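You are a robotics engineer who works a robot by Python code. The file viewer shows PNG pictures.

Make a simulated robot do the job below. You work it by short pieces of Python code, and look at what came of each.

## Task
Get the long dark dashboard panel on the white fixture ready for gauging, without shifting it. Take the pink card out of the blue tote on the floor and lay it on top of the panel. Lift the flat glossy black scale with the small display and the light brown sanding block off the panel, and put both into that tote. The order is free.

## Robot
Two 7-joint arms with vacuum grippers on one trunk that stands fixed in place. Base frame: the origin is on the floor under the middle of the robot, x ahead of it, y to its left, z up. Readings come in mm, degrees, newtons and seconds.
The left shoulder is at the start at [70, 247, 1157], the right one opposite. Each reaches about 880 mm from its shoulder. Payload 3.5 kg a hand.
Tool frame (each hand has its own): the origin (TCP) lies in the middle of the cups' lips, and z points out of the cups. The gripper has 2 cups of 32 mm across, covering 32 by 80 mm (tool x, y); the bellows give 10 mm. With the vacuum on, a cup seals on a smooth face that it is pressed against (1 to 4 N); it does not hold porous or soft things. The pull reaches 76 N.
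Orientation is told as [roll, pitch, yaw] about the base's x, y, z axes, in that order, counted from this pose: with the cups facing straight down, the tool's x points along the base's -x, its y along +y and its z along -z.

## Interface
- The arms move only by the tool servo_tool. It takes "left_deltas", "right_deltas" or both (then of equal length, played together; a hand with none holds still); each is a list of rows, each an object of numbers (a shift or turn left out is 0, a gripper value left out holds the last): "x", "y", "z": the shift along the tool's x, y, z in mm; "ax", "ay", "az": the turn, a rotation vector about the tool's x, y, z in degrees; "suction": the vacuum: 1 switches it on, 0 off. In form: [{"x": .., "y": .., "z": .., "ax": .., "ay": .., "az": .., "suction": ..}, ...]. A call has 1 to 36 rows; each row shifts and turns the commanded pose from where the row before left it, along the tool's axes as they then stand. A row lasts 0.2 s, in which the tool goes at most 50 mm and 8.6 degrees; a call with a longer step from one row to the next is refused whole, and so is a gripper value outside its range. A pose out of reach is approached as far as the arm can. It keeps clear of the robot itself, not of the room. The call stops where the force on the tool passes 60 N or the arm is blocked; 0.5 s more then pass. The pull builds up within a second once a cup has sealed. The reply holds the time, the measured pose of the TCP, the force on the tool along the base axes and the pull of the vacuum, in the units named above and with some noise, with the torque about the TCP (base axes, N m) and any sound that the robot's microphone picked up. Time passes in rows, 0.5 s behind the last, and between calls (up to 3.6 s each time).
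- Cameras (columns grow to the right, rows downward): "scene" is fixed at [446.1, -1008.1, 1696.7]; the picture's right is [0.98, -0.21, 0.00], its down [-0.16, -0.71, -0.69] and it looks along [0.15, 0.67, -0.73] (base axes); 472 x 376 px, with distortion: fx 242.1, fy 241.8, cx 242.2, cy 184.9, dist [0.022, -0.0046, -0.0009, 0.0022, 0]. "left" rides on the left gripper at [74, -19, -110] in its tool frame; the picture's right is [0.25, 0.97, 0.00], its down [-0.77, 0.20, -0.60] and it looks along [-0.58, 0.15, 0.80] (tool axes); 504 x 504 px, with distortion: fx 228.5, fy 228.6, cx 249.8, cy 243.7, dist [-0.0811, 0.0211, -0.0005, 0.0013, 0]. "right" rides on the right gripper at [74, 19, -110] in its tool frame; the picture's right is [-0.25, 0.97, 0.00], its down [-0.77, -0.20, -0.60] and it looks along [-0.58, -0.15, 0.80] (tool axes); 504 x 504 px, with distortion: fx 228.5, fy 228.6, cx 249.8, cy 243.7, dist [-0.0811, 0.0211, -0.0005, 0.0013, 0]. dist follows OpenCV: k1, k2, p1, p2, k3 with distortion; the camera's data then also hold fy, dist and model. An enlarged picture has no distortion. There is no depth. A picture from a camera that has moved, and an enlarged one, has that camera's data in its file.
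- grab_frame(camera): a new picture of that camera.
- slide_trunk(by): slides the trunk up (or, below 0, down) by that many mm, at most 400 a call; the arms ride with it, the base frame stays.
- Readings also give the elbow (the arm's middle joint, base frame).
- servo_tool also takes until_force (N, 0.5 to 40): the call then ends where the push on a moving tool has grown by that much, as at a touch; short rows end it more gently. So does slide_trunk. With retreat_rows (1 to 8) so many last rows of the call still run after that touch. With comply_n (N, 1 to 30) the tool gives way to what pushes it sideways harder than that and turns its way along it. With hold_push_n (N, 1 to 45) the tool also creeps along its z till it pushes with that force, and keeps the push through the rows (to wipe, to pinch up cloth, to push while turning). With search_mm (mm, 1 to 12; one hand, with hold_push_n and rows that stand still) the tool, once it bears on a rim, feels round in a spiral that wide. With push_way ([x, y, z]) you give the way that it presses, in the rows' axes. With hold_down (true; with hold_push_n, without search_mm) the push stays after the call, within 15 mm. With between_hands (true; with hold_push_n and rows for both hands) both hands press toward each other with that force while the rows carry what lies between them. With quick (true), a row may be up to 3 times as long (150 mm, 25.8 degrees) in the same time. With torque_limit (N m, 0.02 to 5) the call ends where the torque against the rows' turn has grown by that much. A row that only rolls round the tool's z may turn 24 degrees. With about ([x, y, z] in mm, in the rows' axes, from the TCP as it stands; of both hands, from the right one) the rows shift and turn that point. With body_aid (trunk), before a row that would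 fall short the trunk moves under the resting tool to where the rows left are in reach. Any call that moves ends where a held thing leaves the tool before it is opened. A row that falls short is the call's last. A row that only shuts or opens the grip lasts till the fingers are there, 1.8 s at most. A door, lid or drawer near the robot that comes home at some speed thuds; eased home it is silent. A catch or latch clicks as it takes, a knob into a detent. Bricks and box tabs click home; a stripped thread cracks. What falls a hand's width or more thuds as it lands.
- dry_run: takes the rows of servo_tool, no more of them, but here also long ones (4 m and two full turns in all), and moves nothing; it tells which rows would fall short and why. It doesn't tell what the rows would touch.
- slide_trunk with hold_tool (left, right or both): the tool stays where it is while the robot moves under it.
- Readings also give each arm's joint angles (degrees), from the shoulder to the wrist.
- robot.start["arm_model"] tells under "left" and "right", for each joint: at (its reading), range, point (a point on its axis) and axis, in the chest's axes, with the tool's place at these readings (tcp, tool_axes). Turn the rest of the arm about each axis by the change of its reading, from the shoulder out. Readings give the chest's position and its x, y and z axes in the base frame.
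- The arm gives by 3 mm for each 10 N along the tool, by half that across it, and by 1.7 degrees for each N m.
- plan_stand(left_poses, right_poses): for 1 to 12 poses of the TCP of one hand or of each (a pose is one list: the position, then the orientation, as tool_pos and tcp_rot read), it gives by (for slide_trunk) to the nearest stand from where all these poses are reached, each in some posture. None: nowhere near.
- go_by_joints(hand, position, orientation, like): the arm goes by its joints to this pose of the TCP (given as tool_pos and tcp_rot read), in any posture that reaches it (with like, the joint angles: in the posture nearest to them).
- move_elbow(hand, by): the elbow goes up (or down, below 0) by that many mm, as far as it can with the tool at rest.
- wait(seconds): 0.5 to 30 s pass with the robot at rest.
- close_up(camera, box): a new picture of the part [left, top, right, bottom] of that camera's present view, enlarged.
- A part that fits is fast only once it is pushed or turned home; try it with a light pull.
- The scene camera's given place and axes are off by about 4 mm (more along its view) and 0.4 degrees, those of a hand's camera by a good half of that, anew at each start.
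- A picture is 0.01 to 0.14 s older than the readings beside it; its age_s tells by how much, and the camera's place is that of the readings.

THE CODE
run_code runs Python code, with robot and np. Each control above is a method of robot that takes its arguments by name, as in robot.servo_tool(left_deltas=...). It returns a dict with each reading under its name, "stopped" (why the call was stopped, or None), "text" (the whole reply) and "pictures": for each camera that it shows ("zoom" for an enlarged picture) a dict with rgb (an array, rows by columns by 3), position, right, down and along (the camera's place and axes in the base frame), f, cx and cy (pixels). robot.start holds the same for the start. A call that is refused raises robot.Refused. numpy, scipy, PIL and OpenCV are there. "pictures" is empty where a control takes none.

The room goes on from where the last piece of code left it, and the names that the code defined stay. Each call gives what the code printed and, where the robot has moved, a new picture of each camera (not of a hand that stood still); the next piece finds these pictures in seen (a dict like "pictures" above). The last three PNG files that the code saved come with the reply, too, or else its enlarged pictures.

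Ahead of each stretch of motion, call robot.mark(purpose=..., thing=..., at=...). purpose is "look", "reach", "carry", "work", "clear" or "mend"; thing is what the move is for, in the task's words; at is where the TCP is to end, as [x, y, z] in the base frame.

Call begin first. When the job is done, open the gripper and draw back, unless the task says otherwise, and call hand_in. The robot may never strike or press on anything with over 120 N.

Request:
begin()

```text
The code runs in /workdir/runs/start0.
clock: 0.0
left_tool_pos: [457.6, -44.0, 1338.8]
left_tcp_rot: [0.0, -0.1, 0.0]
left_contact_force: [-0.7, 0.2, -1.3]
left_moment: [0.01, -0.03, -0.01]
left_pull: 0.0
left_joint angles: [163.8, -17.2, 37.1, 62.8, 39.8, -95.2, 0.5]
left_elbow: [187.5, 125.2, 1471.5]
right_tool_pos: [457.1, -440.6, 1314.4]
right_tcp_rot: [0.0, 0.0, -0.2]
right_contact_force: [0.2, -0.1, -0.8]
right_moment: [-0.02, 0.04, 0.0]
right_pull: 0.1
right_joint angles: [168.5, 4.6, -34.1, 82.2, -31.9, -85.0, -2.4]
right_elbow: [166.7, -291.9, 1503.3]
trunk travel left (down, up): [-653.0, 187.0]
chest position: [1.0, 0.0, 1157.9]
chest axes: [[1.0, -0.0002, -0.0001], [0.0002, 1.0, 0.0001], [0.0001, -0.0001, 1.0]]
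at 0 s; pictures: scene, right, left
```

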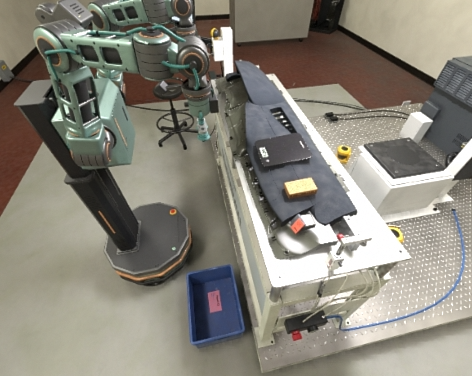

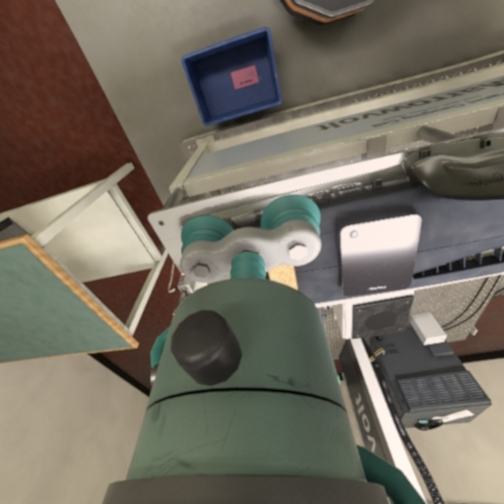

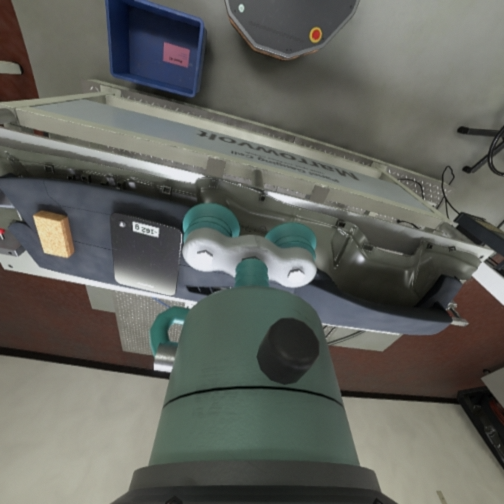

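```python
import numpy as np, cv2, json
from PIL import Image
S=robot.start
print(S.keys())
for k,v in S['pictures'].items():
    print(k,{a:(b if a!='rgb' else b.shape) for a,b in v.items()})
print(json.dumps(S['arm_model'],default=str))
a=robot.close_up(camera='scene',box=[235,110,365,240])
b=robot.close_up(camera='scene',box=[165,250,275,360])
c=robot.close_up(camera='scene',box=[170,30,350,210])
print({k:(v if k!='rgb' else v.shape) for k,v in a['pictures']['zoom'].items()})
```

```text
dict_keys(['stopped', 'text', 'clock', 'left_tool_pos', 'left_tcp_rot', 'left_contact_force', 'left_moment', 'left_pull', 'left_joint angles', 'left_elbow', 'right_tool_pos', 'right_tcp_rot', 'right_contact_force', 'right_moment', 'right_pull', 'right_joint angles', 'right_elbow', 'trunk travel left (down, up)', 'chest position', 'chest axes', 'pictures', 'arm_model'])
scene {'position': array([  446.1, -1008.1,  1696.7]), 'right': array([ 0.9768, -0.2142,  0.    ]), 'down': array([-0.1559, -0.7107, -0.686 ]), 'along': array([ 0.147 ,  0.6701, -0.7276]), 'f': 242.1, 'cx': 242.2, 'cy': 184.9, 'fy': 241.8, 'dist': array([ 0.022 , -0.0046, -0.0009,  0.0022,  0.    ]), 'model': 'radial', 'age_s': 0.046, 'rgb': (376, 472, 3)}
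right {'position': array([ 382.5, -420. , 1424.9]), 'right': array([2.531e-01, 9.674e-01, 6.000e-04]), 'down': array([ 0.7702, -0.2019,  0.6051]), 'along': array([ 0.5854, -0.1526, -0.7962]), 'f': 228.5, 'cx': 249.8, 'cy': 243.7, 'fy': 228.6, 'dist': array([-0.0811,  0.0211, -0.0005,  0.0013,  0.    ]), 'model': 'radial', 'age_s': 0.038, 'rgb': (504, 504, 3)}
left {'position': array([ 383.2,  -63.3, 1448.8]), 'right': array([-0.2524,  0.9676,  0.0026]), 'down': array([0.771 , 0.1995, 0.6047]), 'along': array([ 0.5846,  0.1547, -0.7965]), 'f': 228.5, 'cx': 249.8, 'cy': 243.7, 'fy': 228.6, 'dist': array([-0.0811,  0.0211, -0.0005,  0.0013,  0.    ]), 'model': 'radial', 'age_s': 0.023, 'rgb': (504, 504, 3)}
{"left": {"at": [163.79, -17.19, 37.08, 62.82, 39.79, -95.16, 0.55], "range": [[-66.0, 170.0], [-23.0, 147.0], [-147.0, 147.0], [2.0, 144.0], [-84.0, 84.0], [-115.0, 115.0], [-172.0, 172.0]], "point": [[69.9, 174.4, 0.1], [69.9, 246.9, 0.0], [98.4, 215.2, 98.4], [187.4, 123.5, 315.6], [378.9, -42.3, 364.2], [456.3, -43.0, 371.2], [456.3, -43.0, 316.2]], "axis": [[0.0, -1.0, 0.0001], [-0.9603, 0.0, 0.279], [-0.2666, 0.2953, -0.9174], [0.6448, 0.7621, 0.058], [-0.09, 0.0004, 0.9959], [-0.0097, -1.0, -0.0004], [-0.0001, -0.0004, 1.0]], "slides": [false, false, false, false, false, false, false], "tcp": [456.3, -43.0, 181.2], "tool_axes": [[-1.0, 0.0001, -0.0001], [0.0001, 1.0, 0.0004], [0.0001, 0.0004, -1.0]]}, "right": {"at": [168.49, 4.64, -34.11, 82.15, -31.93, -84.97, -2.39], "range": [[-66.0, 170.0], [-23.0, 147.0], [-147.0, 147.0], [2.0, 144.0], [-84.0, 84.0], [-115.0, 115.0], [-172.0, 172.0]], "point": [[69.9, -174.0, 0.1], [69.9, -246.5, 0.1], [91.2, -255.2, 104.8], [165.8, -292.8, 342.5], [379.0, -437.5, 354.5], [456.3, -440.8, 347.7], [456.3, -440.8, 292.7]], "axis":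 [[0.0, -1.0, 0.0001], [0.9799, 0.0, -0.1994], [0.1987, -0.0808, 0.9767], [0.5629, 0.8253, -0.0463], [-0.0873, 0.0037, -0.9962], [-0.043, -0.9991, 0.0001], [0.0003, -0.0001, -1.0]], "slides": [false, false, false, false, false, false, false], "tcp": [456.3, -440.8, 157.7], "tool_axes": [[-1.0, 0.0012, -0.0003], [0.0012, 1.0, -0.0001], [0.0003, -0.0001, -1.0]]}}
{'position': array([  446.1, -1008.1,  1696.7]), 'right': array([ 0.9768, -0.2142,  0.    ]), 'down': array([-0.1559, -0.7107, -0.686 ]), 'along': array([ 0.147 ,  0.6701, -0.7276]), 'f': 701.1, 'cx': 70.1, 'cy': 216.5, 'age_s': 0.046, 'rgb': (376, 472, 3)}
at 0 s; pictures: 002_zoom.png, 003_zoom.png, 004_zoom.png
```

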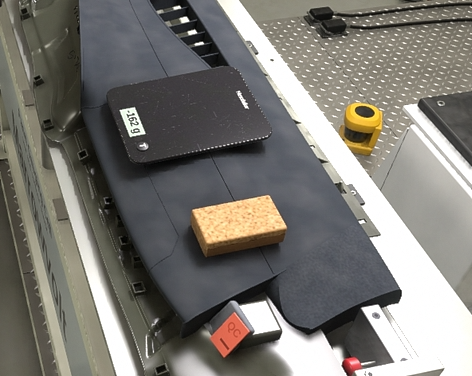

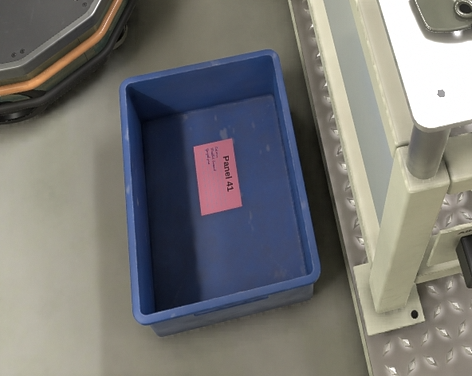

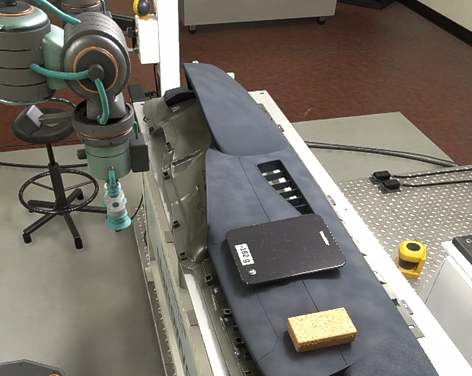

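```python
Z={}
def cu(name,cam,box,scale=2):
    r=robot.close_up(camera=cam,box=box)
    p=r['pictures']['zoom']; Z[name]=p
    im=Image.fromarray(p['rgb']); im=im.resize((im.width*scale,im.height*scale),Image.BICUBIC); im.save(name+'.png')
    p['scale']=scale
    return p
cu('s_scale','scene',[252,122,318,175])
cu('r_scale','right',[330,205,430,305])
cu('l_scale','left',[100,205,200,305])
```

```text
at 0 s; pictures: s_scale.png, r_scale.png, l_scale.png
```

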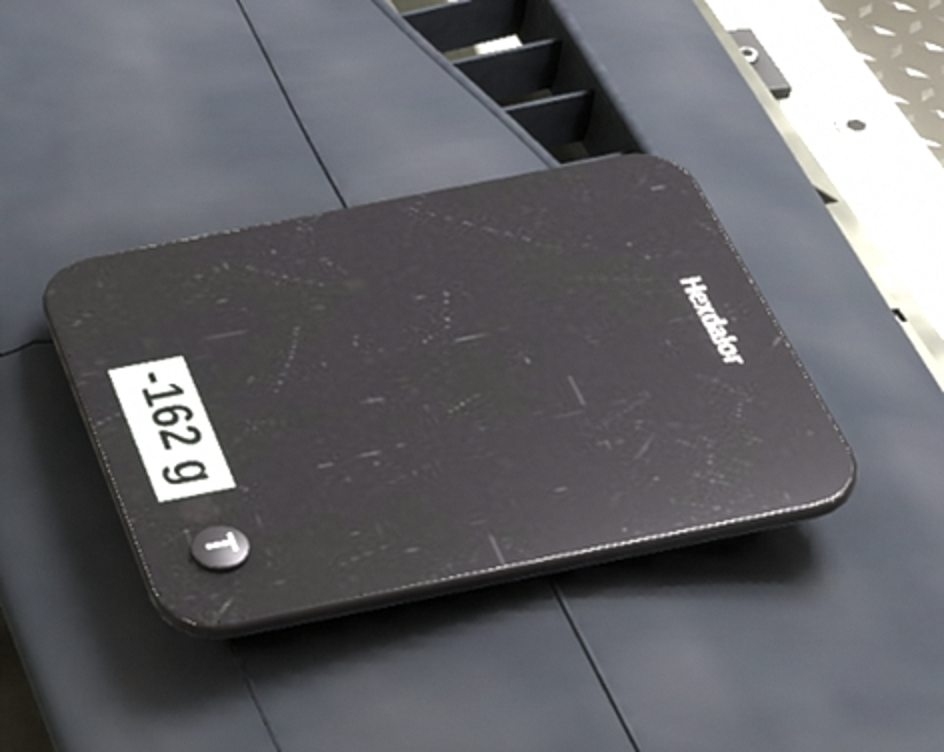

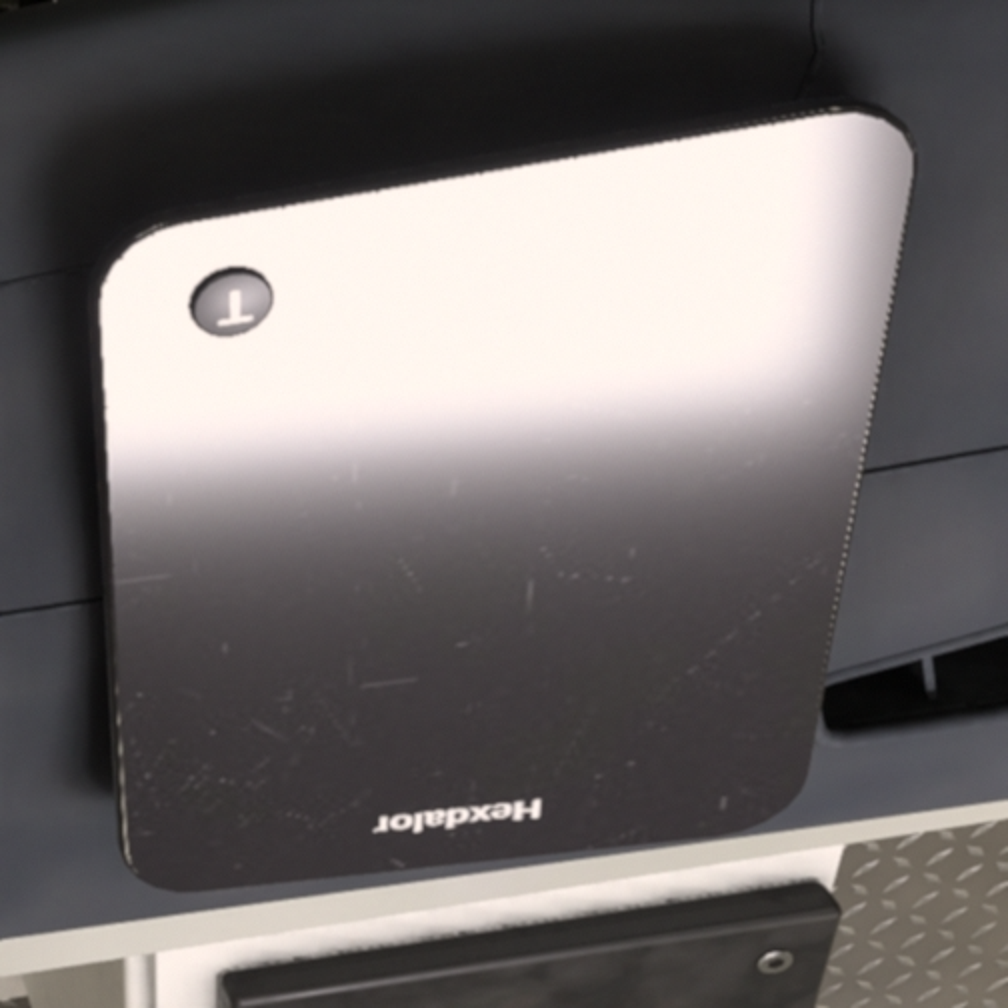

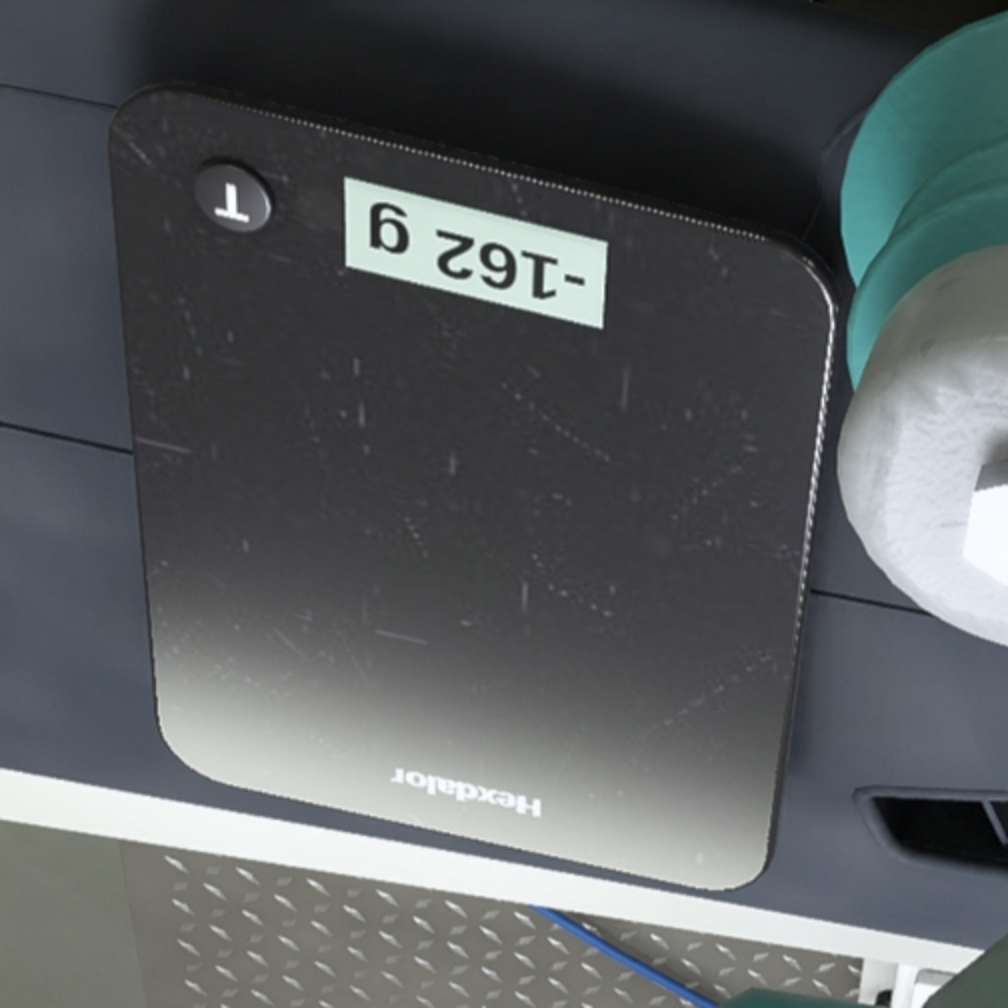

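```python
np.set_printoptions(precision=1,suppress=True,linewidth=150)
def ray(p,u,v):
    s=p.get('scale',1)
    u=(u+0.5)/s-0.5; v=(v+0.5)/s-0.5
    if 'dist' in p and p['dist'] is not None:
        K=np.array([[p['f'],0,p['cx']],[0,p.get('fy',p['f']),p['cy']],[0,0,1]])
        x,y=cv2.undistortPoints(np.array([[[u,v]]],float),K,np.array(p['dist'],float))[0,0]
    else:
        x=(u-p['cx'])/p['f']; y=(v-p['cy'])/p['f']
    d=np.array(p['right'])*x+np.array(p['down'])*y+np.array(p['along'])
    return np.array(p['position'],float), d/np.linalg.norm(d)
def tri(*obs):
    A=np.zeros((3,3));b=np.zeros(3);rs=[]
    for n,u,v in obs:
        o,d=ray(Z[n] if isinstance(n,str) else n,u,v);M=np.eye(3)-np.outer(d,d);A+=M;b+=M@o;rs.append((o,M))
    X=np.linalg.solve(A,b)
    return X,np.array([np.linalg.norm(M@(X-o)) for o,M in rs])
def onz(n,u,v,z):
    o,d=ray(Z[n] if isinstance(n,str) else n,u,v); return o+d*(z-o[2])/d[2]
def onplane(n,u,v,P,N):
    o,d=ray(Z[n] if isinstance(n,str) else n,u,v); return o+d*((P-o)@N)/(d@N)
def proj(n,X):
    p=Z[n] if isinstance(n,str) else n
    q=np.array(X,float)-p['position']; x=q@p['right']/(q@p['along']); y=q@p['down']/(q@p['along'])
    if 'dist' in p:
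        k1,k2,p1,p2,k3=p['dist']; r2=x*x+y*y; c=1+k1*r2+k2*r2*r2+k3*r2**3
        x,y=x*c+2*p1*x*y+p2*(r2+2*x*x), y*c+p1*(r2+2*y*y)+2*p2*x*y
    s=p.get('scale',1)
    return (np.array([p['f']*x+p['cx'],p.get('fy',p['f'])*y+p['cy']])+0.5)*s-0.5
print('T',tri(('s_scale',220,546),('r_scale',232,304),('l_scale',231,199)))
print('Hex H',tri(('s_scale',692,279),('r_scale',541,809),('l_scale',541,808)))
print('Hex r',tri(('s_scale',735,364),('r_scale',374,828),('l_scale',392,779)))
print('scratch',tri(('s_scale',576,390),('r_scale',390,683),('l_scale',402,637)))
print('scratch2',tri(('s_scale',658,187),('r_scale',724,802),('l_scale',700,858)))
print('scratch3',tri(('s_scale',497,551),('r_scale',143,579),('l_scale',163,446)))
print('disp',tri(('s_scale',109,369),('l_scale',607,241)))
print('disp',tri(('s_scale',182,356),('l_scale',603,329)))
print('disp',tri(('s_scale',236,487),('l_scale',346,266)))
print('disp',tri(('s_scale',159,501),('l_scale',345,178)))
cu('s_block','scene',[275,168,325,208])
cu('r_block','right',[250,245,320,315])
cu('l_block','left',[20,200,90,270])
```

```text
T (array([ 713.2, -272.5, 1023.5]), array([1.9, 2.5, 1.2]))
Hex H (array([ 888.8, -197.9, 1040.1]), array([1.8, 2.9, 1.7]))
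Hex r (array([ 888.2, -238.6, 1038. ]), array([1.2, 2. , 1.2]))
scratch (array([ 837.5, -235.6, 1033.4]), array([1.4, 2.3, 1.4]))
scratch2 (array([ 894. , -153.7, 1043.7]), array([1.9, 3.1, 1.8]))
scratch3 (array([ 792.4, -294. , 1025.7]), array([1.3, 2. , 1.2]))
disp (array([ 702.6, -188.9, 1027.1]), array([1., 1.]))
disp (array([ 726.6, -188.9, 1028.7]), array([0.5, 0.5]))
disp (array([ 726.5, -248.8, 1024.6]), array([0.6, 0.6]))
disp (array([ 702.6, -248.4, 1023. ]), array([0.7, 0.7]))
at 0 s; pictures: s_block.png, r_block.png, l_block.png
```

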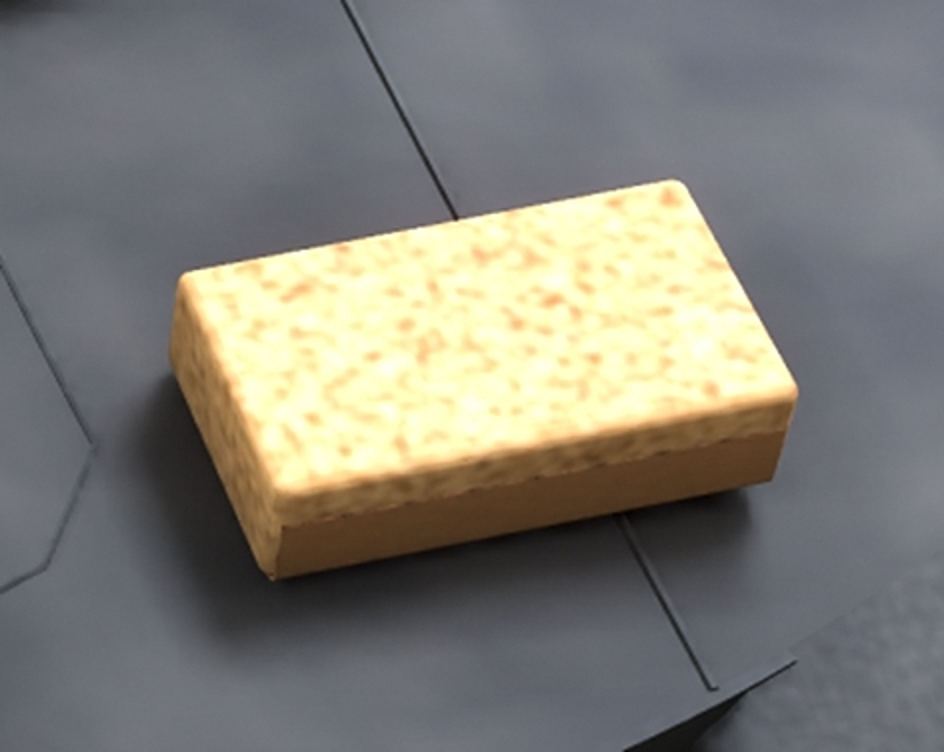

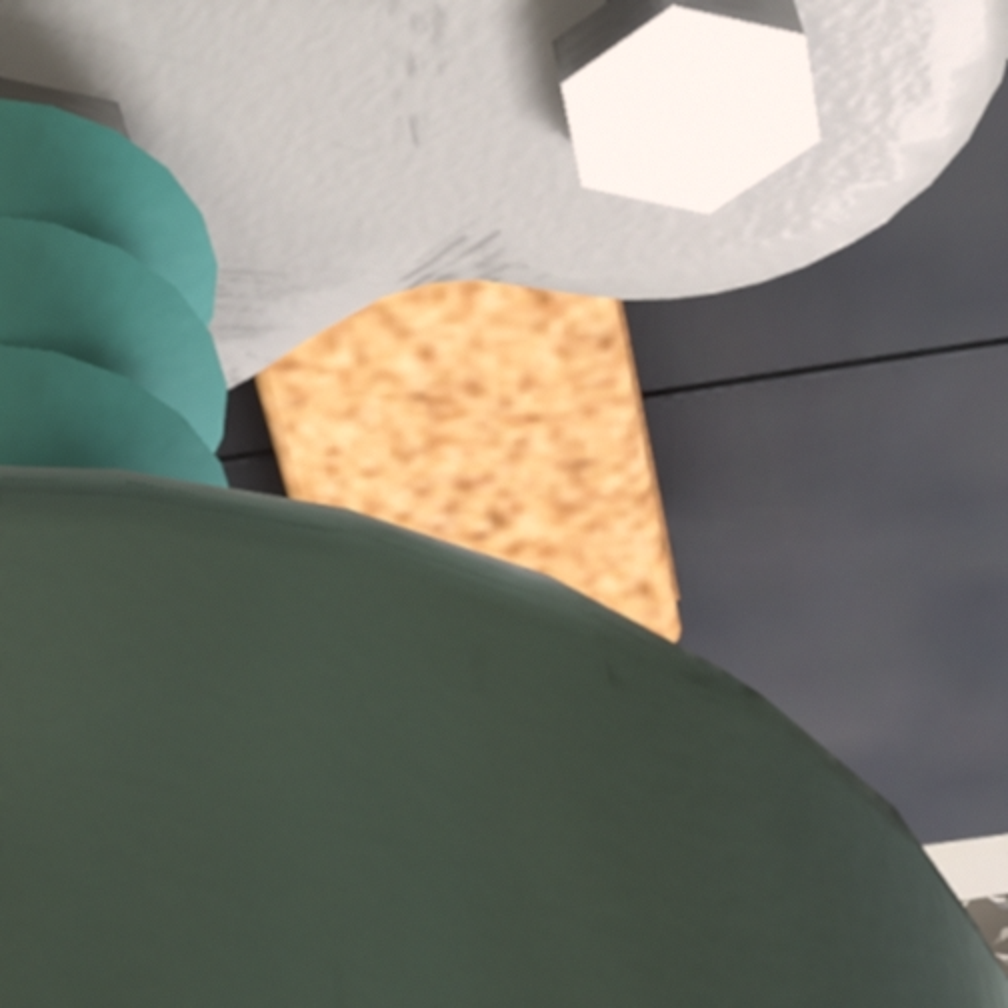

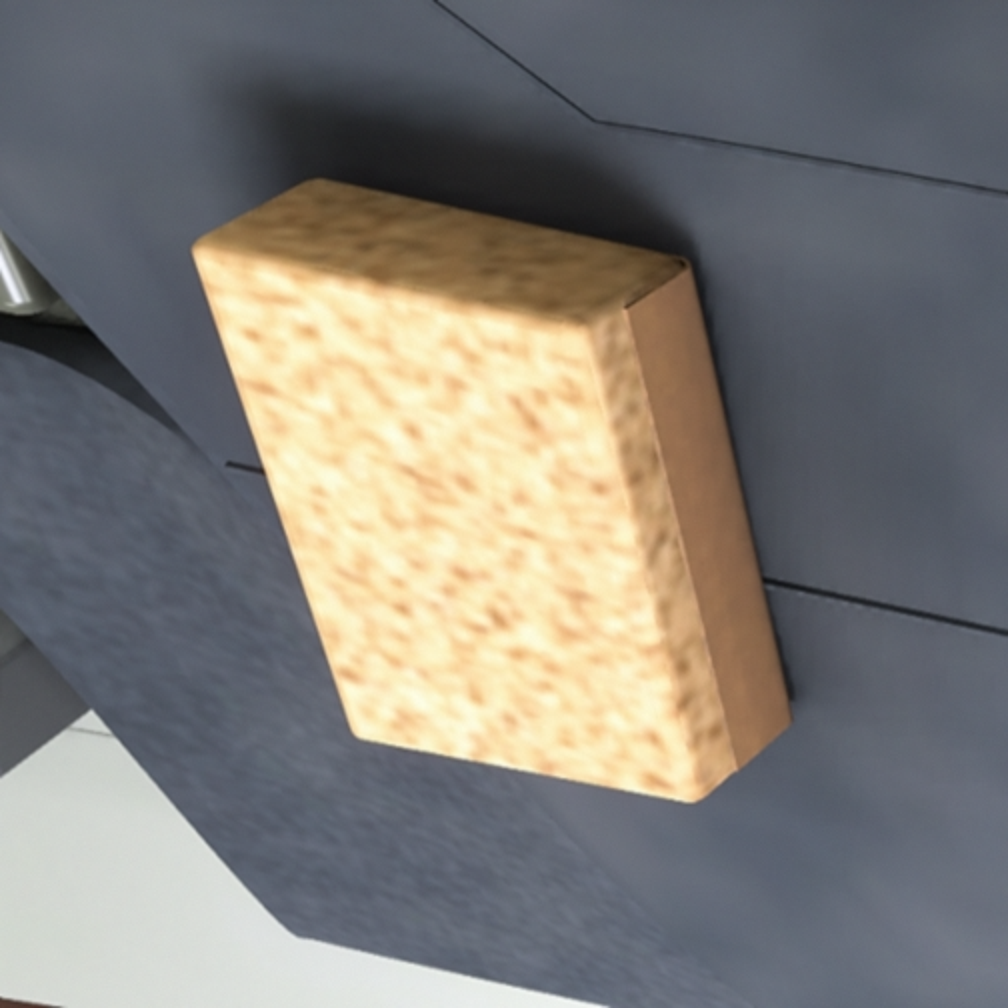

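```python
B=[tri(('s_block',184,274),('l_block',590,326)),tri(('s_block',681,180),('l_block',695,801)),tri(('s_block',797,391),('l_block',355,738)),tri(('s_block',281,493),('l_block',194,249))]
for b in B: print(b)
print(tri(('s_block',549,300),('l_block',497,620),('r_block',497,517)))
print('bottom',tri(('s_block',272,580),('l_block',316,178)),tri(('s_block',170,360),('l_block',688,258)))
print('seam',tri(('s_block',93,446),('l_block',595,121)),tri(('s_block',712,688),('l_block',228,464)))
Bc=np.array([b[0] for b in B]); print(Bc.mean(0)); n=np.linalg.svd(Bc-Bc.mean(0))[2][2]; print(n*100)
cu('s_tote','scene',[165,255,275,355])
cu('r_tote','right',[175,20,295,140])
cu('l_tote','left',[98,0,218,120])
```

```text
(array([ 741.6, -413.9, 1025.9]), array([1.3, 1.3]))
(array([ 847.8, -416.3, 1032.7]), array([1., 1.]))
(array([ 847.1, -475.4, 1031.9]), array([0.7, 0.7]))
(array([ 740.8, -474.4, 1026.2]), array([0.8, 0.8]))
(array([ 808.8, -441.2, 1031.4]), array([1. , 0.5, 1.1]))
bottom (array([ 742.4, -474.7,  999.5]), array([1.3, 1.3])) (array([ 742.3, -414.1, 1000.5]), array([0.8, 0.8]))
seam (array([ 721.3, -428.3,  994.1]), array([1., 1.])) (array([ 819.7, -515.5,  994.2]), array([1.2, 1.2]))
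[ 794.3 -445.  1029.2]
[-5.9 -0.3 99.8]
at 0 s; pictures: s_tote.png, r_tote.png, l_tote.png
```

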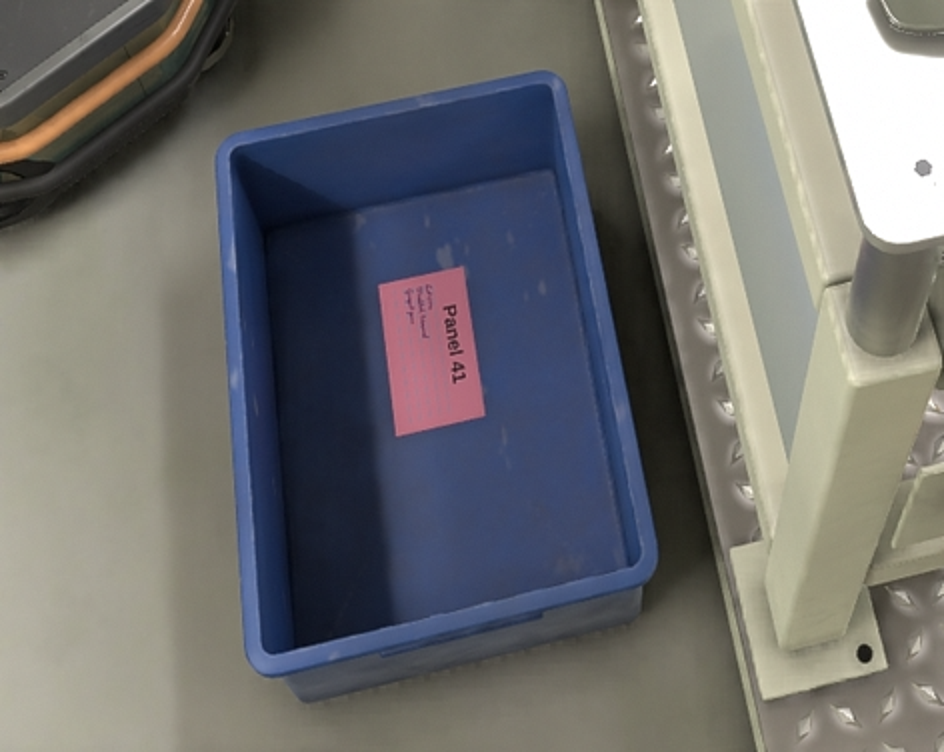

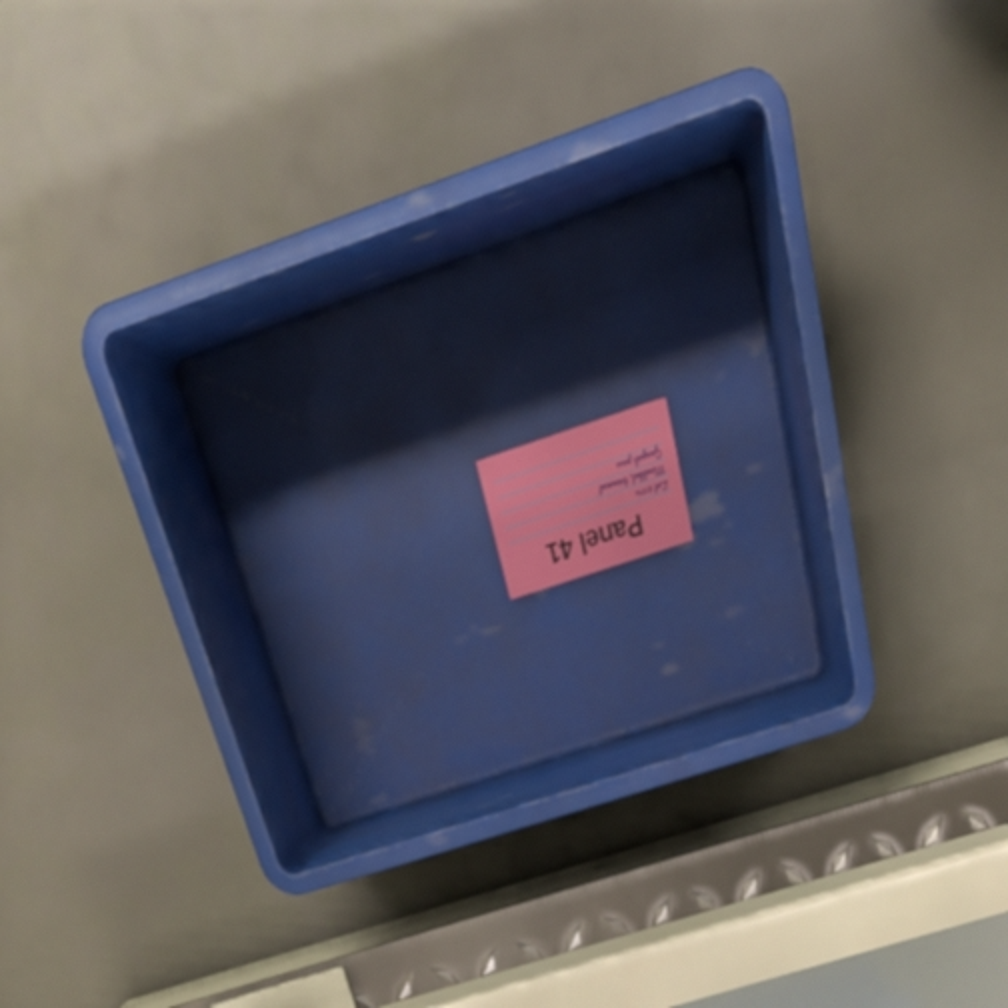

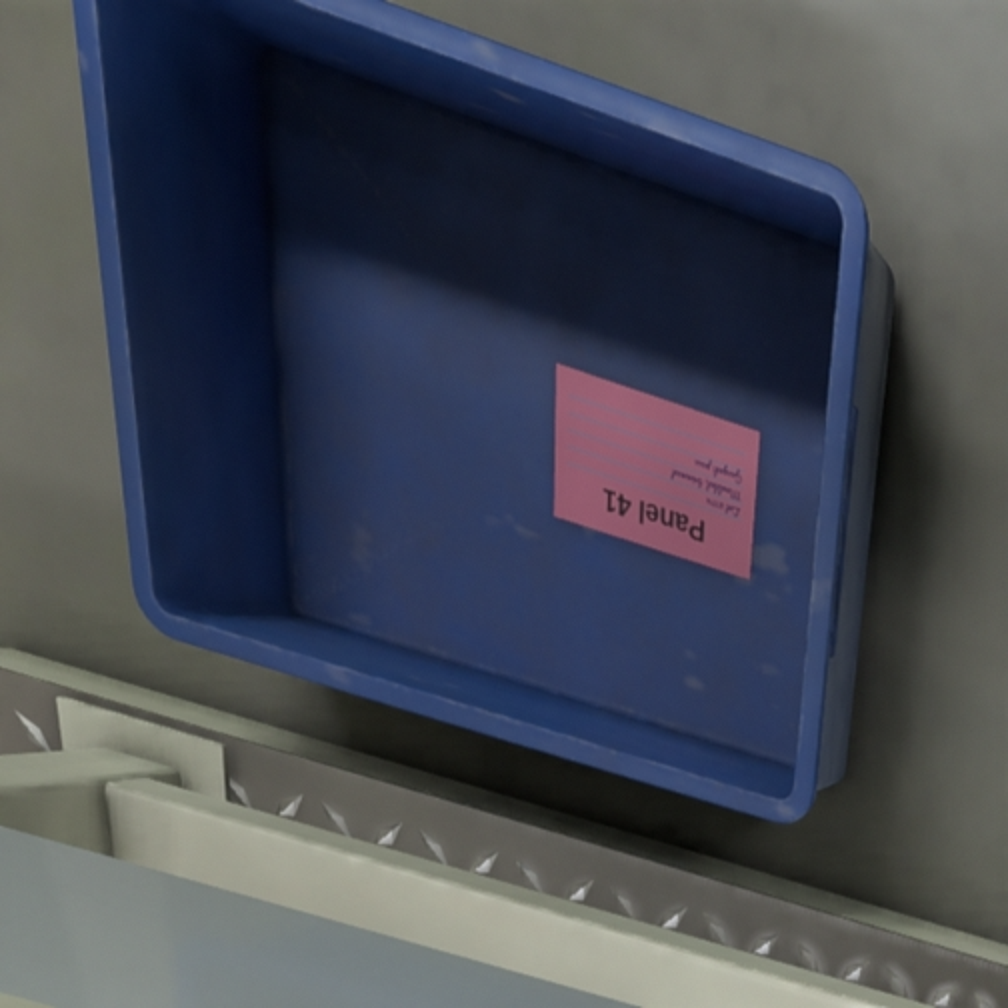

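```python
C=[tri(('s_tote',379,283),('r_tote',666,397),('l_tote',759,431)),
tri(('s_tote',463,266),('r_tote',694,540),('l_tote',750,579)),
tri(('s_tote',485,416),('r_tote',511,599),('l_tote',554,515)),
tri(('s_tote',396,436),('r_tote',476,462),('l_tote',556,362))]
for c in C: print(c)
print(np.mean([c[0] for c in C],0))
for n,pts in [('s_tote',[(379,283),(463,266),(485,416),(396,436)]),('r_tote',[(666,397),(694,540),(511,599),(476,462)]),('l_tote',[(759,431),(750,579),(554,515),(556,362)])]:
    print(n,[onz(n,*p,4) for p in pts])
print('inner rim')
print(tri(('s_tote',232,150),('r_tote',760,101),('l_tote',839,204)))
print(tri(('s_tote',551,86),('r_tote',852,699),('l_tote',792,796)))
print(tri(('s_tote',638,563),('r_tote',287,870),('l_tote',160,608)))
print(tri(('s_tote',263,651),('r_tote',106,338)))
print('floor corners')
print(tri(('s_tote',266,230),('r_tote',738,163)))
print(tri(('s_tote',552,170),('r_tote',819,670)))
print(tri(('l_tote',297,613),('r_tote',330,826)))
print(tri(('l_tote',265,42),('r_tote',180,366)))
cu('s_fix','scene',[200,150,420,376])
cu('r_fix','right',[130,110,330,310])
cu('l_fix','left',[0,60,250,310])
```

```text
(array([ 343.4, -380.9,   17.5]), array([3. , 3.3, 0.9]))
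(array([ 418.8, -380.8,   13.8]), array([2.3, 2.7, 0.7]))
(array([ 418.5, -507.5,   14.1]), array([2.3, 2.5, 0.8]))
(array([ 343. , -507.5,   15.5]), array([2.5, 2.8, 1.2]))
[ 380.9 -444.2   15.2]
s_tote [array([ 345.4, -374.9,    4. ]), array([ 420.8, -376.3,    4. ]), array([ 420.5, -503.7,    4. ]), array([ 344.6, -503. ,    4. ])]
r_tote [array([ 340.2, -382.3,    4. ]), array([ 416.7, -382. ,    4. ]), array([ 416.7, -509.6,    4. ]), array([ 340.7, -510.3,    4. ])]
l_tote [array([ 342.9, -383. ,    4. ]), array([ 419.2, -382.3,    4. ]), array([ 418.6, -509.8,    4. ]), array([ 342.4, -509.8,    4. ])]
inner rim
(array([ 246.2, -310.2,  186.8]), array([3.1, 3.7, 0.9]))
(array([ 516.2, -309.6,  179.6]), array([3.9, 3. , 1.2]))
(array([ 514.9, -678.8,  184.3]), array([1. , 2.3, 1.3]))
(array([ 246.1, -677.4,  194.4]), array([2., 2.]))
floor corners
(array([ 250.2, -315.6,   26.1]), array([3., 3.]))
(array([ 510.9, -315.7,   21.8]), array([3., 3.]))
(array([ 513.6, -676.2,    5.7]), array([0.8, 0.8]))
(array([ 245.2, -679.2,   -3.9]), array([1.2, 1.2]))
at 0 s; pictures: s_fix.png, r_fix.png, l_fix.png
```

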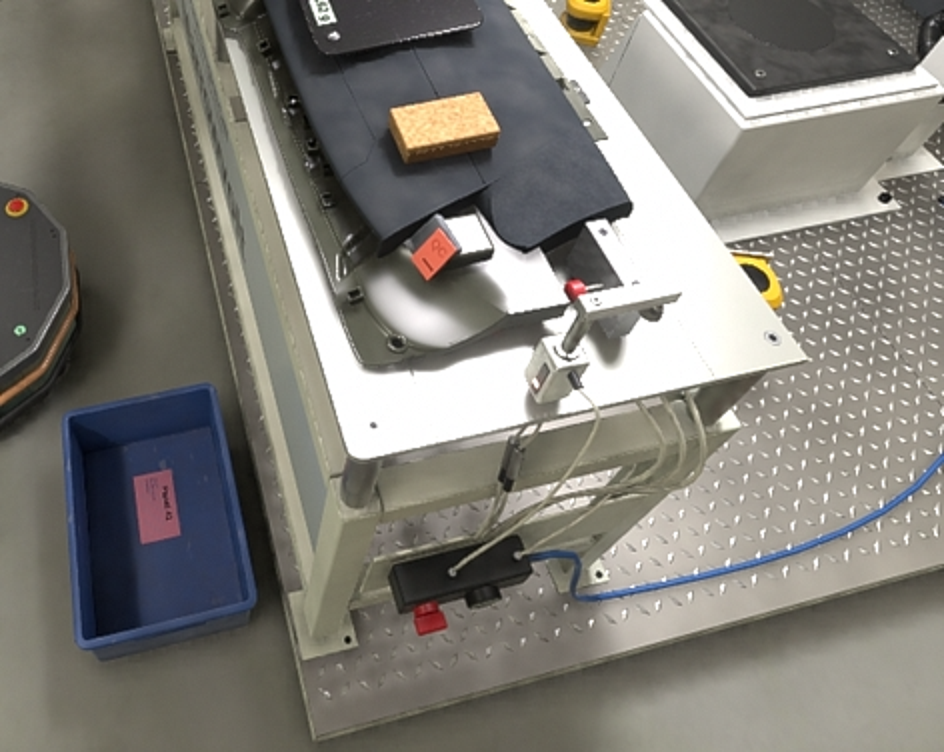

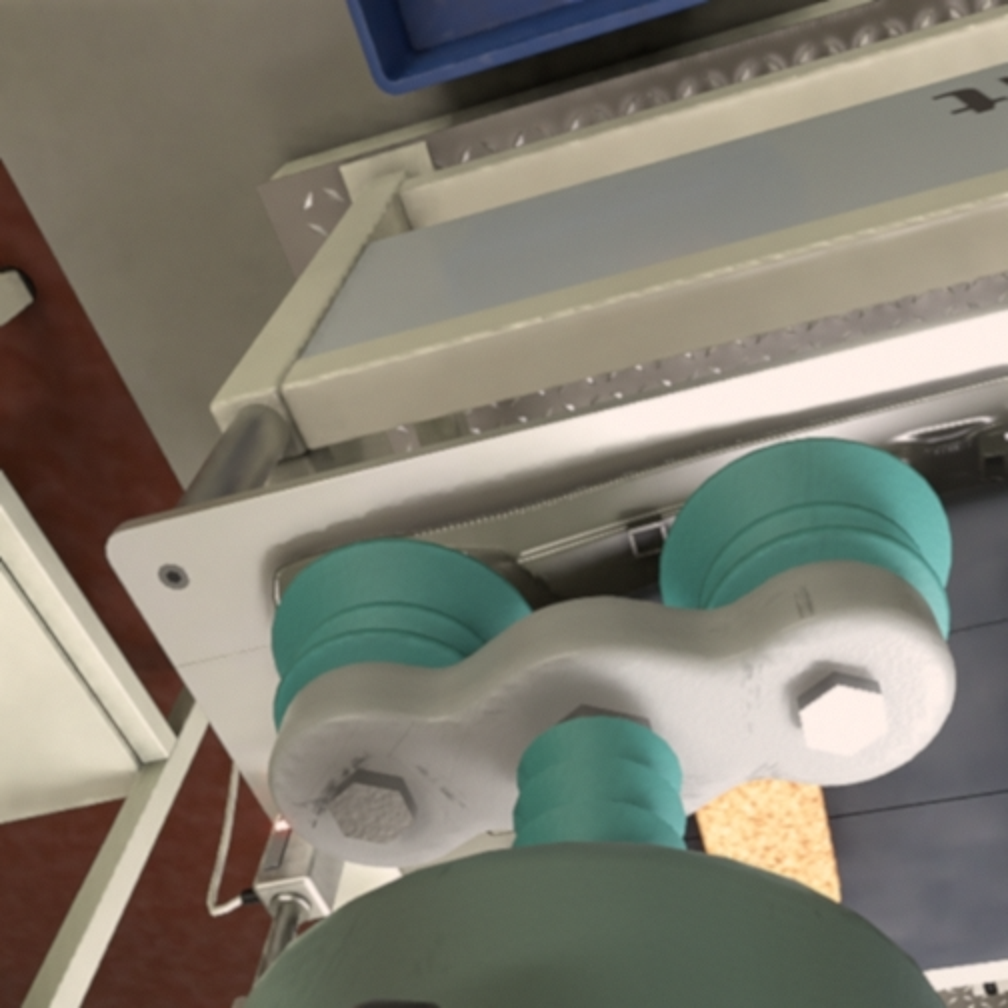

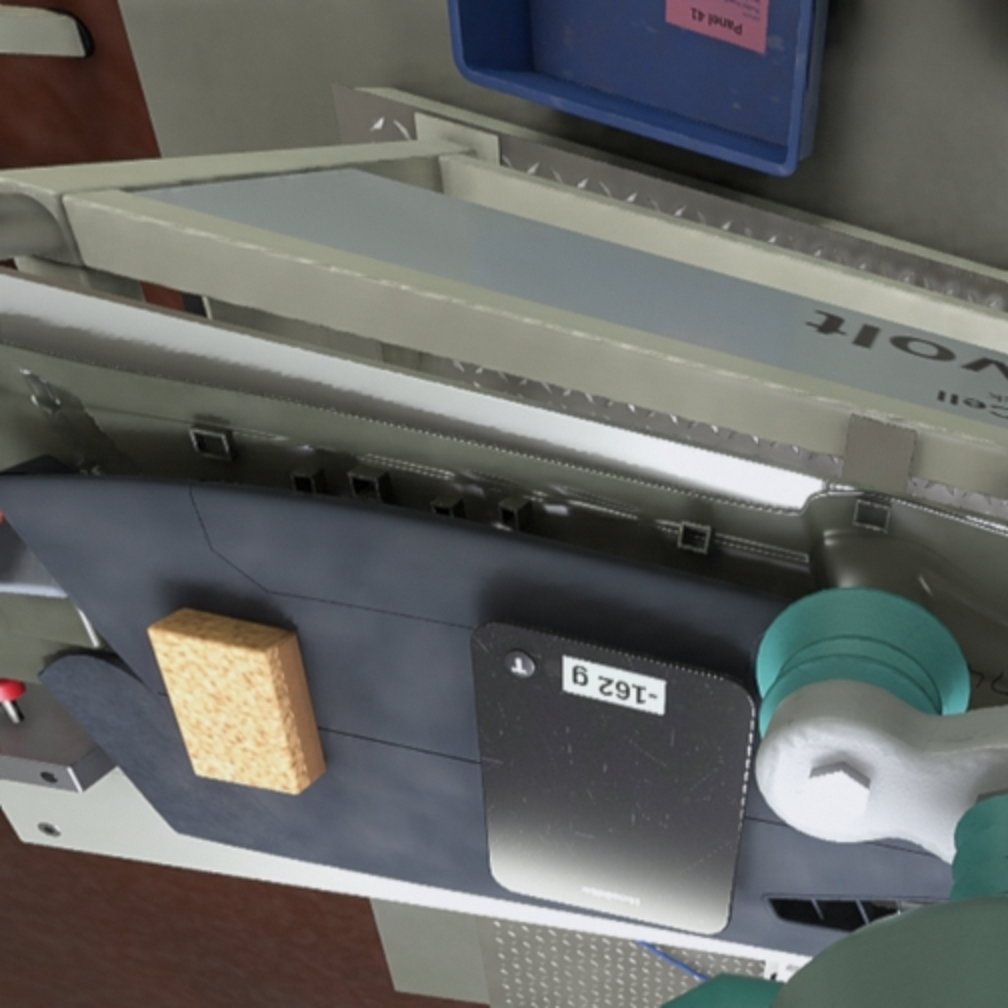

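```python
from scipy.spatial.transform import Rotation as Rot
from scipy.optimize import least_squares
print('hole',tri(('s_fix',373,425),('r_fix',173,576)))
h=tri(('s_fix',373,425),('r_fix',173,576))[0]
print('edge',onz('r_fix',130,527,h[2]),onz('r_fix',1000,315,h[2]),onz('l_fix',5,275,h[2]),onz('l_fix',820,480,h[2]),onz('s_fix',345,450,h[2]),onz('s_fix',240,100,h[2]))
AM=S['arm_model']
R0=np.diag([-1.,1,-1])
def rpy2R(r): return Rot.from_euler('xyz',r,degrees=True).as_matrix()@R0
def R2rpy(R): return Rot.from_matrix(R@R0.T).as_euler('xyz',degrees=True)
def fk(hand,q,chest=np.array([1,0,1157.9])):
    m=AM[hand]; R=np.eye(3); t=np.zeros(3); pts=[]
    for i in range(7):
        p=np.array(m['point'][i]); a=np.array(m['axis'][i]); a=a/np.linalg.norm(a)
        pts.append(R@p+t+chest)
        Ri=Rot.from_rotvec(a*np.radians(q[i]-m['at'][i])).as_matrix()
        t=R@(p-Ri@p)+t; R=R@Ri
    return R@np.array(m['tcp'])+t+chest, R@np.array(m['tool_axes']).T, np.array(pts)
for hand in ['right','left']:
    P=np.array(AM[hand]['point']); print(np.linalg.norm(np.diff(P,axis=0),axis=1))
for q4 in [2,5,10,15,20,30]:
    p,R,pts=fk('right',[90,0,0,q4,0,-90,0]); print(q4,p,pts[3],pts[5],np.linalg.norm(pts[5]-pts[1]))
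for pose in [[794,-445,1029,0,-3.4,90],[783,-435,1029,0,-3.4,90],[760,-440,1029,0,-3.4,90],[750,-440,1029,0,-3.4,90],[740,-440,1029,0,-3.4,90],[800,-218,1031,4,-3.7,0],[780,-218,1031,4,-3.7,0],[770,-218,1031,4,-3.7,0],[760,-218,1031,4,-3.7,0],[381,-445,5,0,0,0],[381,-620,30,0,0,90]]:
    try:
        r=robot.plan_stand(right_poses=[pose]); print(pose,r['text'])
    except Exception as e: print(pose,e)
```

```text
hole (array([ 628.1, -721.6,  926. ]), array([2.6, 2.6]))
edge [ 592.9 -728.8  926. ] [ 594.3 -291.2  926. ] [ 596. -572.  926.] [ 598.3 -127.7  926. ] [ 597.4 -737.8  926. ] [ 596.3 -264.3  926. ]
[ 72.5 107.2 252.  257.9  77.7  55. ]
[ 72.5 107.2 252.  257.9  77.7  55. ]
2 [ 756.1 -246.5  956.6] [ 428.1 -246.6 1127. ] [ 762.7 -246.5 1146.5] 691.9404895878065
5 [ 746.7 -246.5  939.7] [ 428.1 -246.6 1127. ] [ 763.3 -246.5 1128.9] 693.0152107789593
10 [ 729.2 -246.5  912.6] [ 428.1 -246.6 1127. ] [ 762.2 -246.5 1099.7] 693.7519391616519
15 [ 709.3 -246.5  887.2] [ 428.1 -246.6 1127. ] [ 758.5 -246.5 1070.7] 693.1695742292417
20 [ 687.4 -246.5  863.6] [ 428.1 -246.6 1127. ] [ 752.4 -246.5 1042.1] 691.2692283425345
30 [ 637.7 -246.5  822.6] [ 428.1 -246.6 1127. ] [ 732.7 -246.5  987.1] 683.5316241642264
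[794, -445, 1029, 0, -3.4, 90] by: None
[783, -435, 1029, 0, -3.4, 90] by: None
[760, -440, 1029, 0, -3.4, 90] by: None
[750, -440, 1029, 0, -3.4, 90] by: None
[740, -440, 1029, 0, -3.4, 90] by: None
[800, -218, 1031, 4, -3.7, 0] by: None
[780, -218, 1031, 4, -3.7, 0] by: None
[770, -218, 1031, 4, -3.7, 0] by: None
[760, -218, 1031, 4, -3.7, 0] by: None
[381, -445, 5, 0, 0, 0] by: -600.0
[381, -620, 30, 0, 0, 90] by: -600.0
at 0 s; pictures: scene
```

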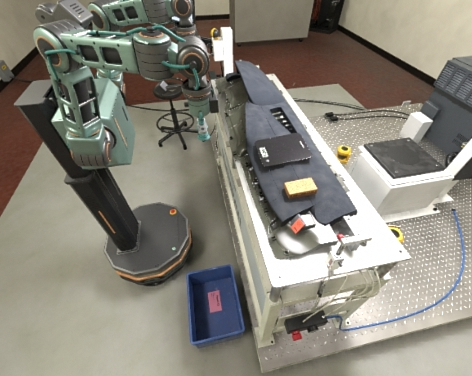

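```python
cur={h:(np.array(S[h+'_tool_pos'],float),rpy2R(S[h+'_tcp_rot'])) for h in ['left','right']}
def row(p0,Ra,p1,Rb):
    d=Ra.T@(np.array(p1,float)-p0); a=Rot.from_matrix(Ra.T@Rb).as_rotvec(degrees=True)
    return dict(x=float(d[0]),y=float(d[1]),z=float(d[2]),ax=float(a[0]),ay=float(a[1]),az=float(a[2]))
for pose in [[794,-445,1029,0,-3.4,0],[740,-440,1029,0,-3.4,0],[720,-440,1029,0,-3.4,0],[783,-438,1029,0,-15,0],[800,-218,1031,4,-3.7,0],[770,-218,1031,4,-3.7,0],[750,-218,1031,4,-3.7,0],[790,-218,1031,4,-12,0]]:
    r=robot.dry_run(right_deltas=[row(*cur['right'],pose[:3],rpy2R(pose[3:]))]); 
    w=np.array(pose[:3])-190*rpy2R(pose[3:])[:,2]
    print(pose,np.linalg.norm(w-[70.9,-246.5,1158]).round(1),r['text'], robot.plan_stand(right_poses=[pose])['text'])
print(r.keys())
```

```text
[794, -445, 1029, 0, -3.4, 0] 741.5 right hand would fall short: row 1 (row 1: the arm is stretched; short by 74.0 mm and 0.0 degrees; no clear posture reaches the last pose from here; with body_aid the robot looks for a place from which the rows are in reach) by: None
[740, -440, 1029, 0, -3.4, 0] 688.4 every row is in reach by: None
[720, -440, 1029, 0, -3.4, 0] 669.3 every row is in reach by: None
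[783, -438, 1029, 0, -15, 0] 692.2 every row is in reach by: None
[800, -218, 1031, 4, -3.7, 0] 719.7 right hand would fall short: row 1 (row 1: the arm is stretched; short by 41.0 mm and 0.0 degrees; no clear posture reaches the last pose from here; it does with the tool turned by [0.0, -30.0, -2.0] degrees about the base axes; with body_aid the robot looks for a place from which the rows are in reach) by: None
[770, -218, 1031, 4, -3.7, 0] 689.8 every row is in reach by: None
[750, -218, 1031, 4, -3.7, 0] 669.9 every row is in reach by: None
[790, -218, 1031, 4, -12, 0] 682.4 every row is in reach by: None
dict_keys(['stopped', 'text', 'every row is in reach', 'pictures'])
at 0 s; pictures: scene
```

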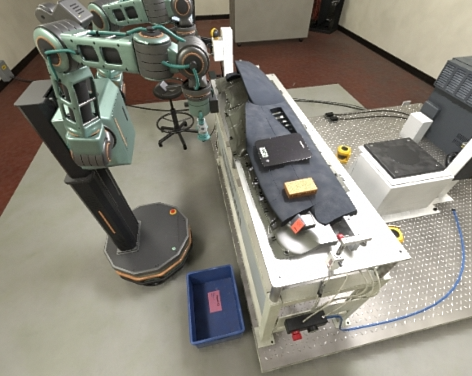

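```python
from scipy.spatial.transform import Slerp
from scipy.interpolate import BSpline
last=S
def upd(r):
    global last
    last=r
    for h in ['left','right']:
        if h+'_tool_pos' in r: cur[h]=(np.array(r[h+'_tool_pos'],float),rpy2R(r[h+'_tcp_rot']))
    return r
def Rn(n,yaw):
    n=np.array(n,float); n/=np.linalg.norm(n); ax=np.cross([0,0,1],n); s=np.linalg.norm(ax)
    T=np.eye(3) if s<1e-9 else Rot.from_rotvec(ax/s*np.arcsin(s)).as_matrix()
    return T@Rot.from_euler('z',yaw,degrees=True).as_matrix()@R0
def path(ctrl,Rend,start=None,vmax=45,wmax=8,rot=(0,1),ramp=3,nmin=2):
    p0,Ra=start if start is not None else cur['right']
    P=np.array([p0]+[np.array(c,float) for c in ctrl]); k=min(2,len(P)-1)
    kn=np.r_[[0]*k,np.linspace(0,1,len(P)-k+1),[1]*k]
    X=BSpline(kn,P,k)(np.linspace(0,1,800)); s=np.r_[0,np.cumsum(np.linalg.norm(np.diff(X,axis=0),axis=1))]
    fr=np.clip((s/max(s[-1],1e-9)-rot[0])/(rot[1]-rot[0]),0,1)
    ang=np.degrees(Rot.from_matrix(Ra.T@Rend).magnitude())
    cost=np.r_[0,np.cumsum(np.maximum(np.diff(s)/vmax,np.diff(fr)*ang/wmax))]
    n=nmin
    while True:
        w=np.minimum(1,np.minimum(np.arange(1,n+1),np.arange(n,0,-1))/(ramp+0.5))
        if w.sum()>=cost[-1]: break
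        n+=1
    c=np.cumsum(w)/w.sum()*cost[-1]
    sl=Slerp([0,1],Rot.from_matrix([Ra,Rend]))
    poses=[(np.array([np.interp(ci,cost,X[:,j]) for j in range(3)]),sl(float(np.clip(np.interp(ci,cost,fr),0,1))).as_matrix()) for ci in c]
    rows=[];pp=(p0,Ra)
    for q in poses: rows.append(row(*pp,*q)); pp=q
    return rows,poses
Rb=Rn([-np.sin(np.radians(5.0)),0,np.cos(np.radians(5.0))],90)
rows,poses=path([[690,-441,1200],[732,-441,1075]],Rb)
print(len(rows),[p[0] for p in poses])
full=rows+[row(*poses[-1],[741,-441,1020],Rb)]
print(robot.dry_run(right_deltas=full)['text'])
```

```text
14 [array([ 465.5, -440.6, 1310.3]), array([ 482.1, -440.6, 1301.8]), array([ 506.8, -440.7, 1288.7]), array([ 535.2, -440.7, 1272.6]), array([ 563.1, -440.8, 1255.6]), array([ 590.3, -440.8, 1237.5]), array([ 616.7, -440.9, 1218.3]), array([ 641.9, -440.9, 1197.6]), array([ 665.8, -440.9, 1175.4]), array([ 687.8, -441. , 1151.2]), array([ 707.3, -441. , 1125. ]), array([ 721.2, -441. , 1100.8]), array([ 728.8, -441. , 1083.8]), array([ 732., -441., 1075.])]
every row is in reach
at 0 s; pictures: scene
```

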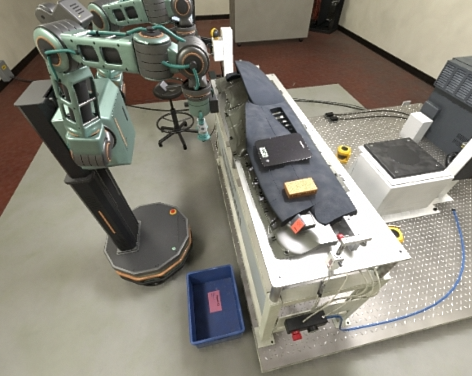

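```python
for n,c,b in [('r_pan','right',[270,185,370,285]),('l_pan','left',[40,175,140,275]),('s_pan','scene',[250,150,310,200])]:
    Z[n]=robot.close_up(camera=c,box=b)['pictures']['zoom']
robot.mark(purpose='reach',thing='light brown sanding block',at=[741,-441,1026])
r=upd(robot.servo_tool(right_deltas=rows)); print(r['text'])
cu('r_b2','right',[130,90,390,350])
cu('s_b2','scene',[250,140,330,210])
cu('l_b2','left',[10,170,130,290])
```

```text
clock: 3.4
left_tool_pos: [457.7, -43.8, 1338.6]
left_tcp_rot: [0.0, -0.1, 0.0]
left_contact_force: [-0.3, -0.1, -0.3]
left_moment: [0.03, -0.01, -0.02]
left_pull: 0.1
left_joint angles: [163.8, -17.2, 37.1, 62.9, 39.8, -95.1, 0.6]
left_elbow: [185.8, 124.3, 1472.1]
right_tool_pos: [730.2, -440.3, 1075.1]
right_tcp_rot: [-4.8, 0.1, 90.1]
right_contact_force: [-0.7, 0.0, -0.9]
right_moment: [0.0, 0.0, 0.0]
right_pull: 0.1
right_joint angles: [107.8, 19.4, -7.2, 16.1, -34.2, -85.3, -76.4]
right_elbow: [400.3, -367.9, 1229.3]
right joints allow a turn about the tool's z of: [310.0, -90.0]
trunk travel left (down, up): [-653.0, 187.0]
chest position: [1.2, 0.1, 1157.9]
chest axes: [[1.0, -0.0001, -0.0003], [0.0001, 1.0, 0.0001], [0.0003, -0.0001, 1.0]]
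at 3 s; pictures: scene, right, r_b2.png, s_b2.png, l_b2.png
```

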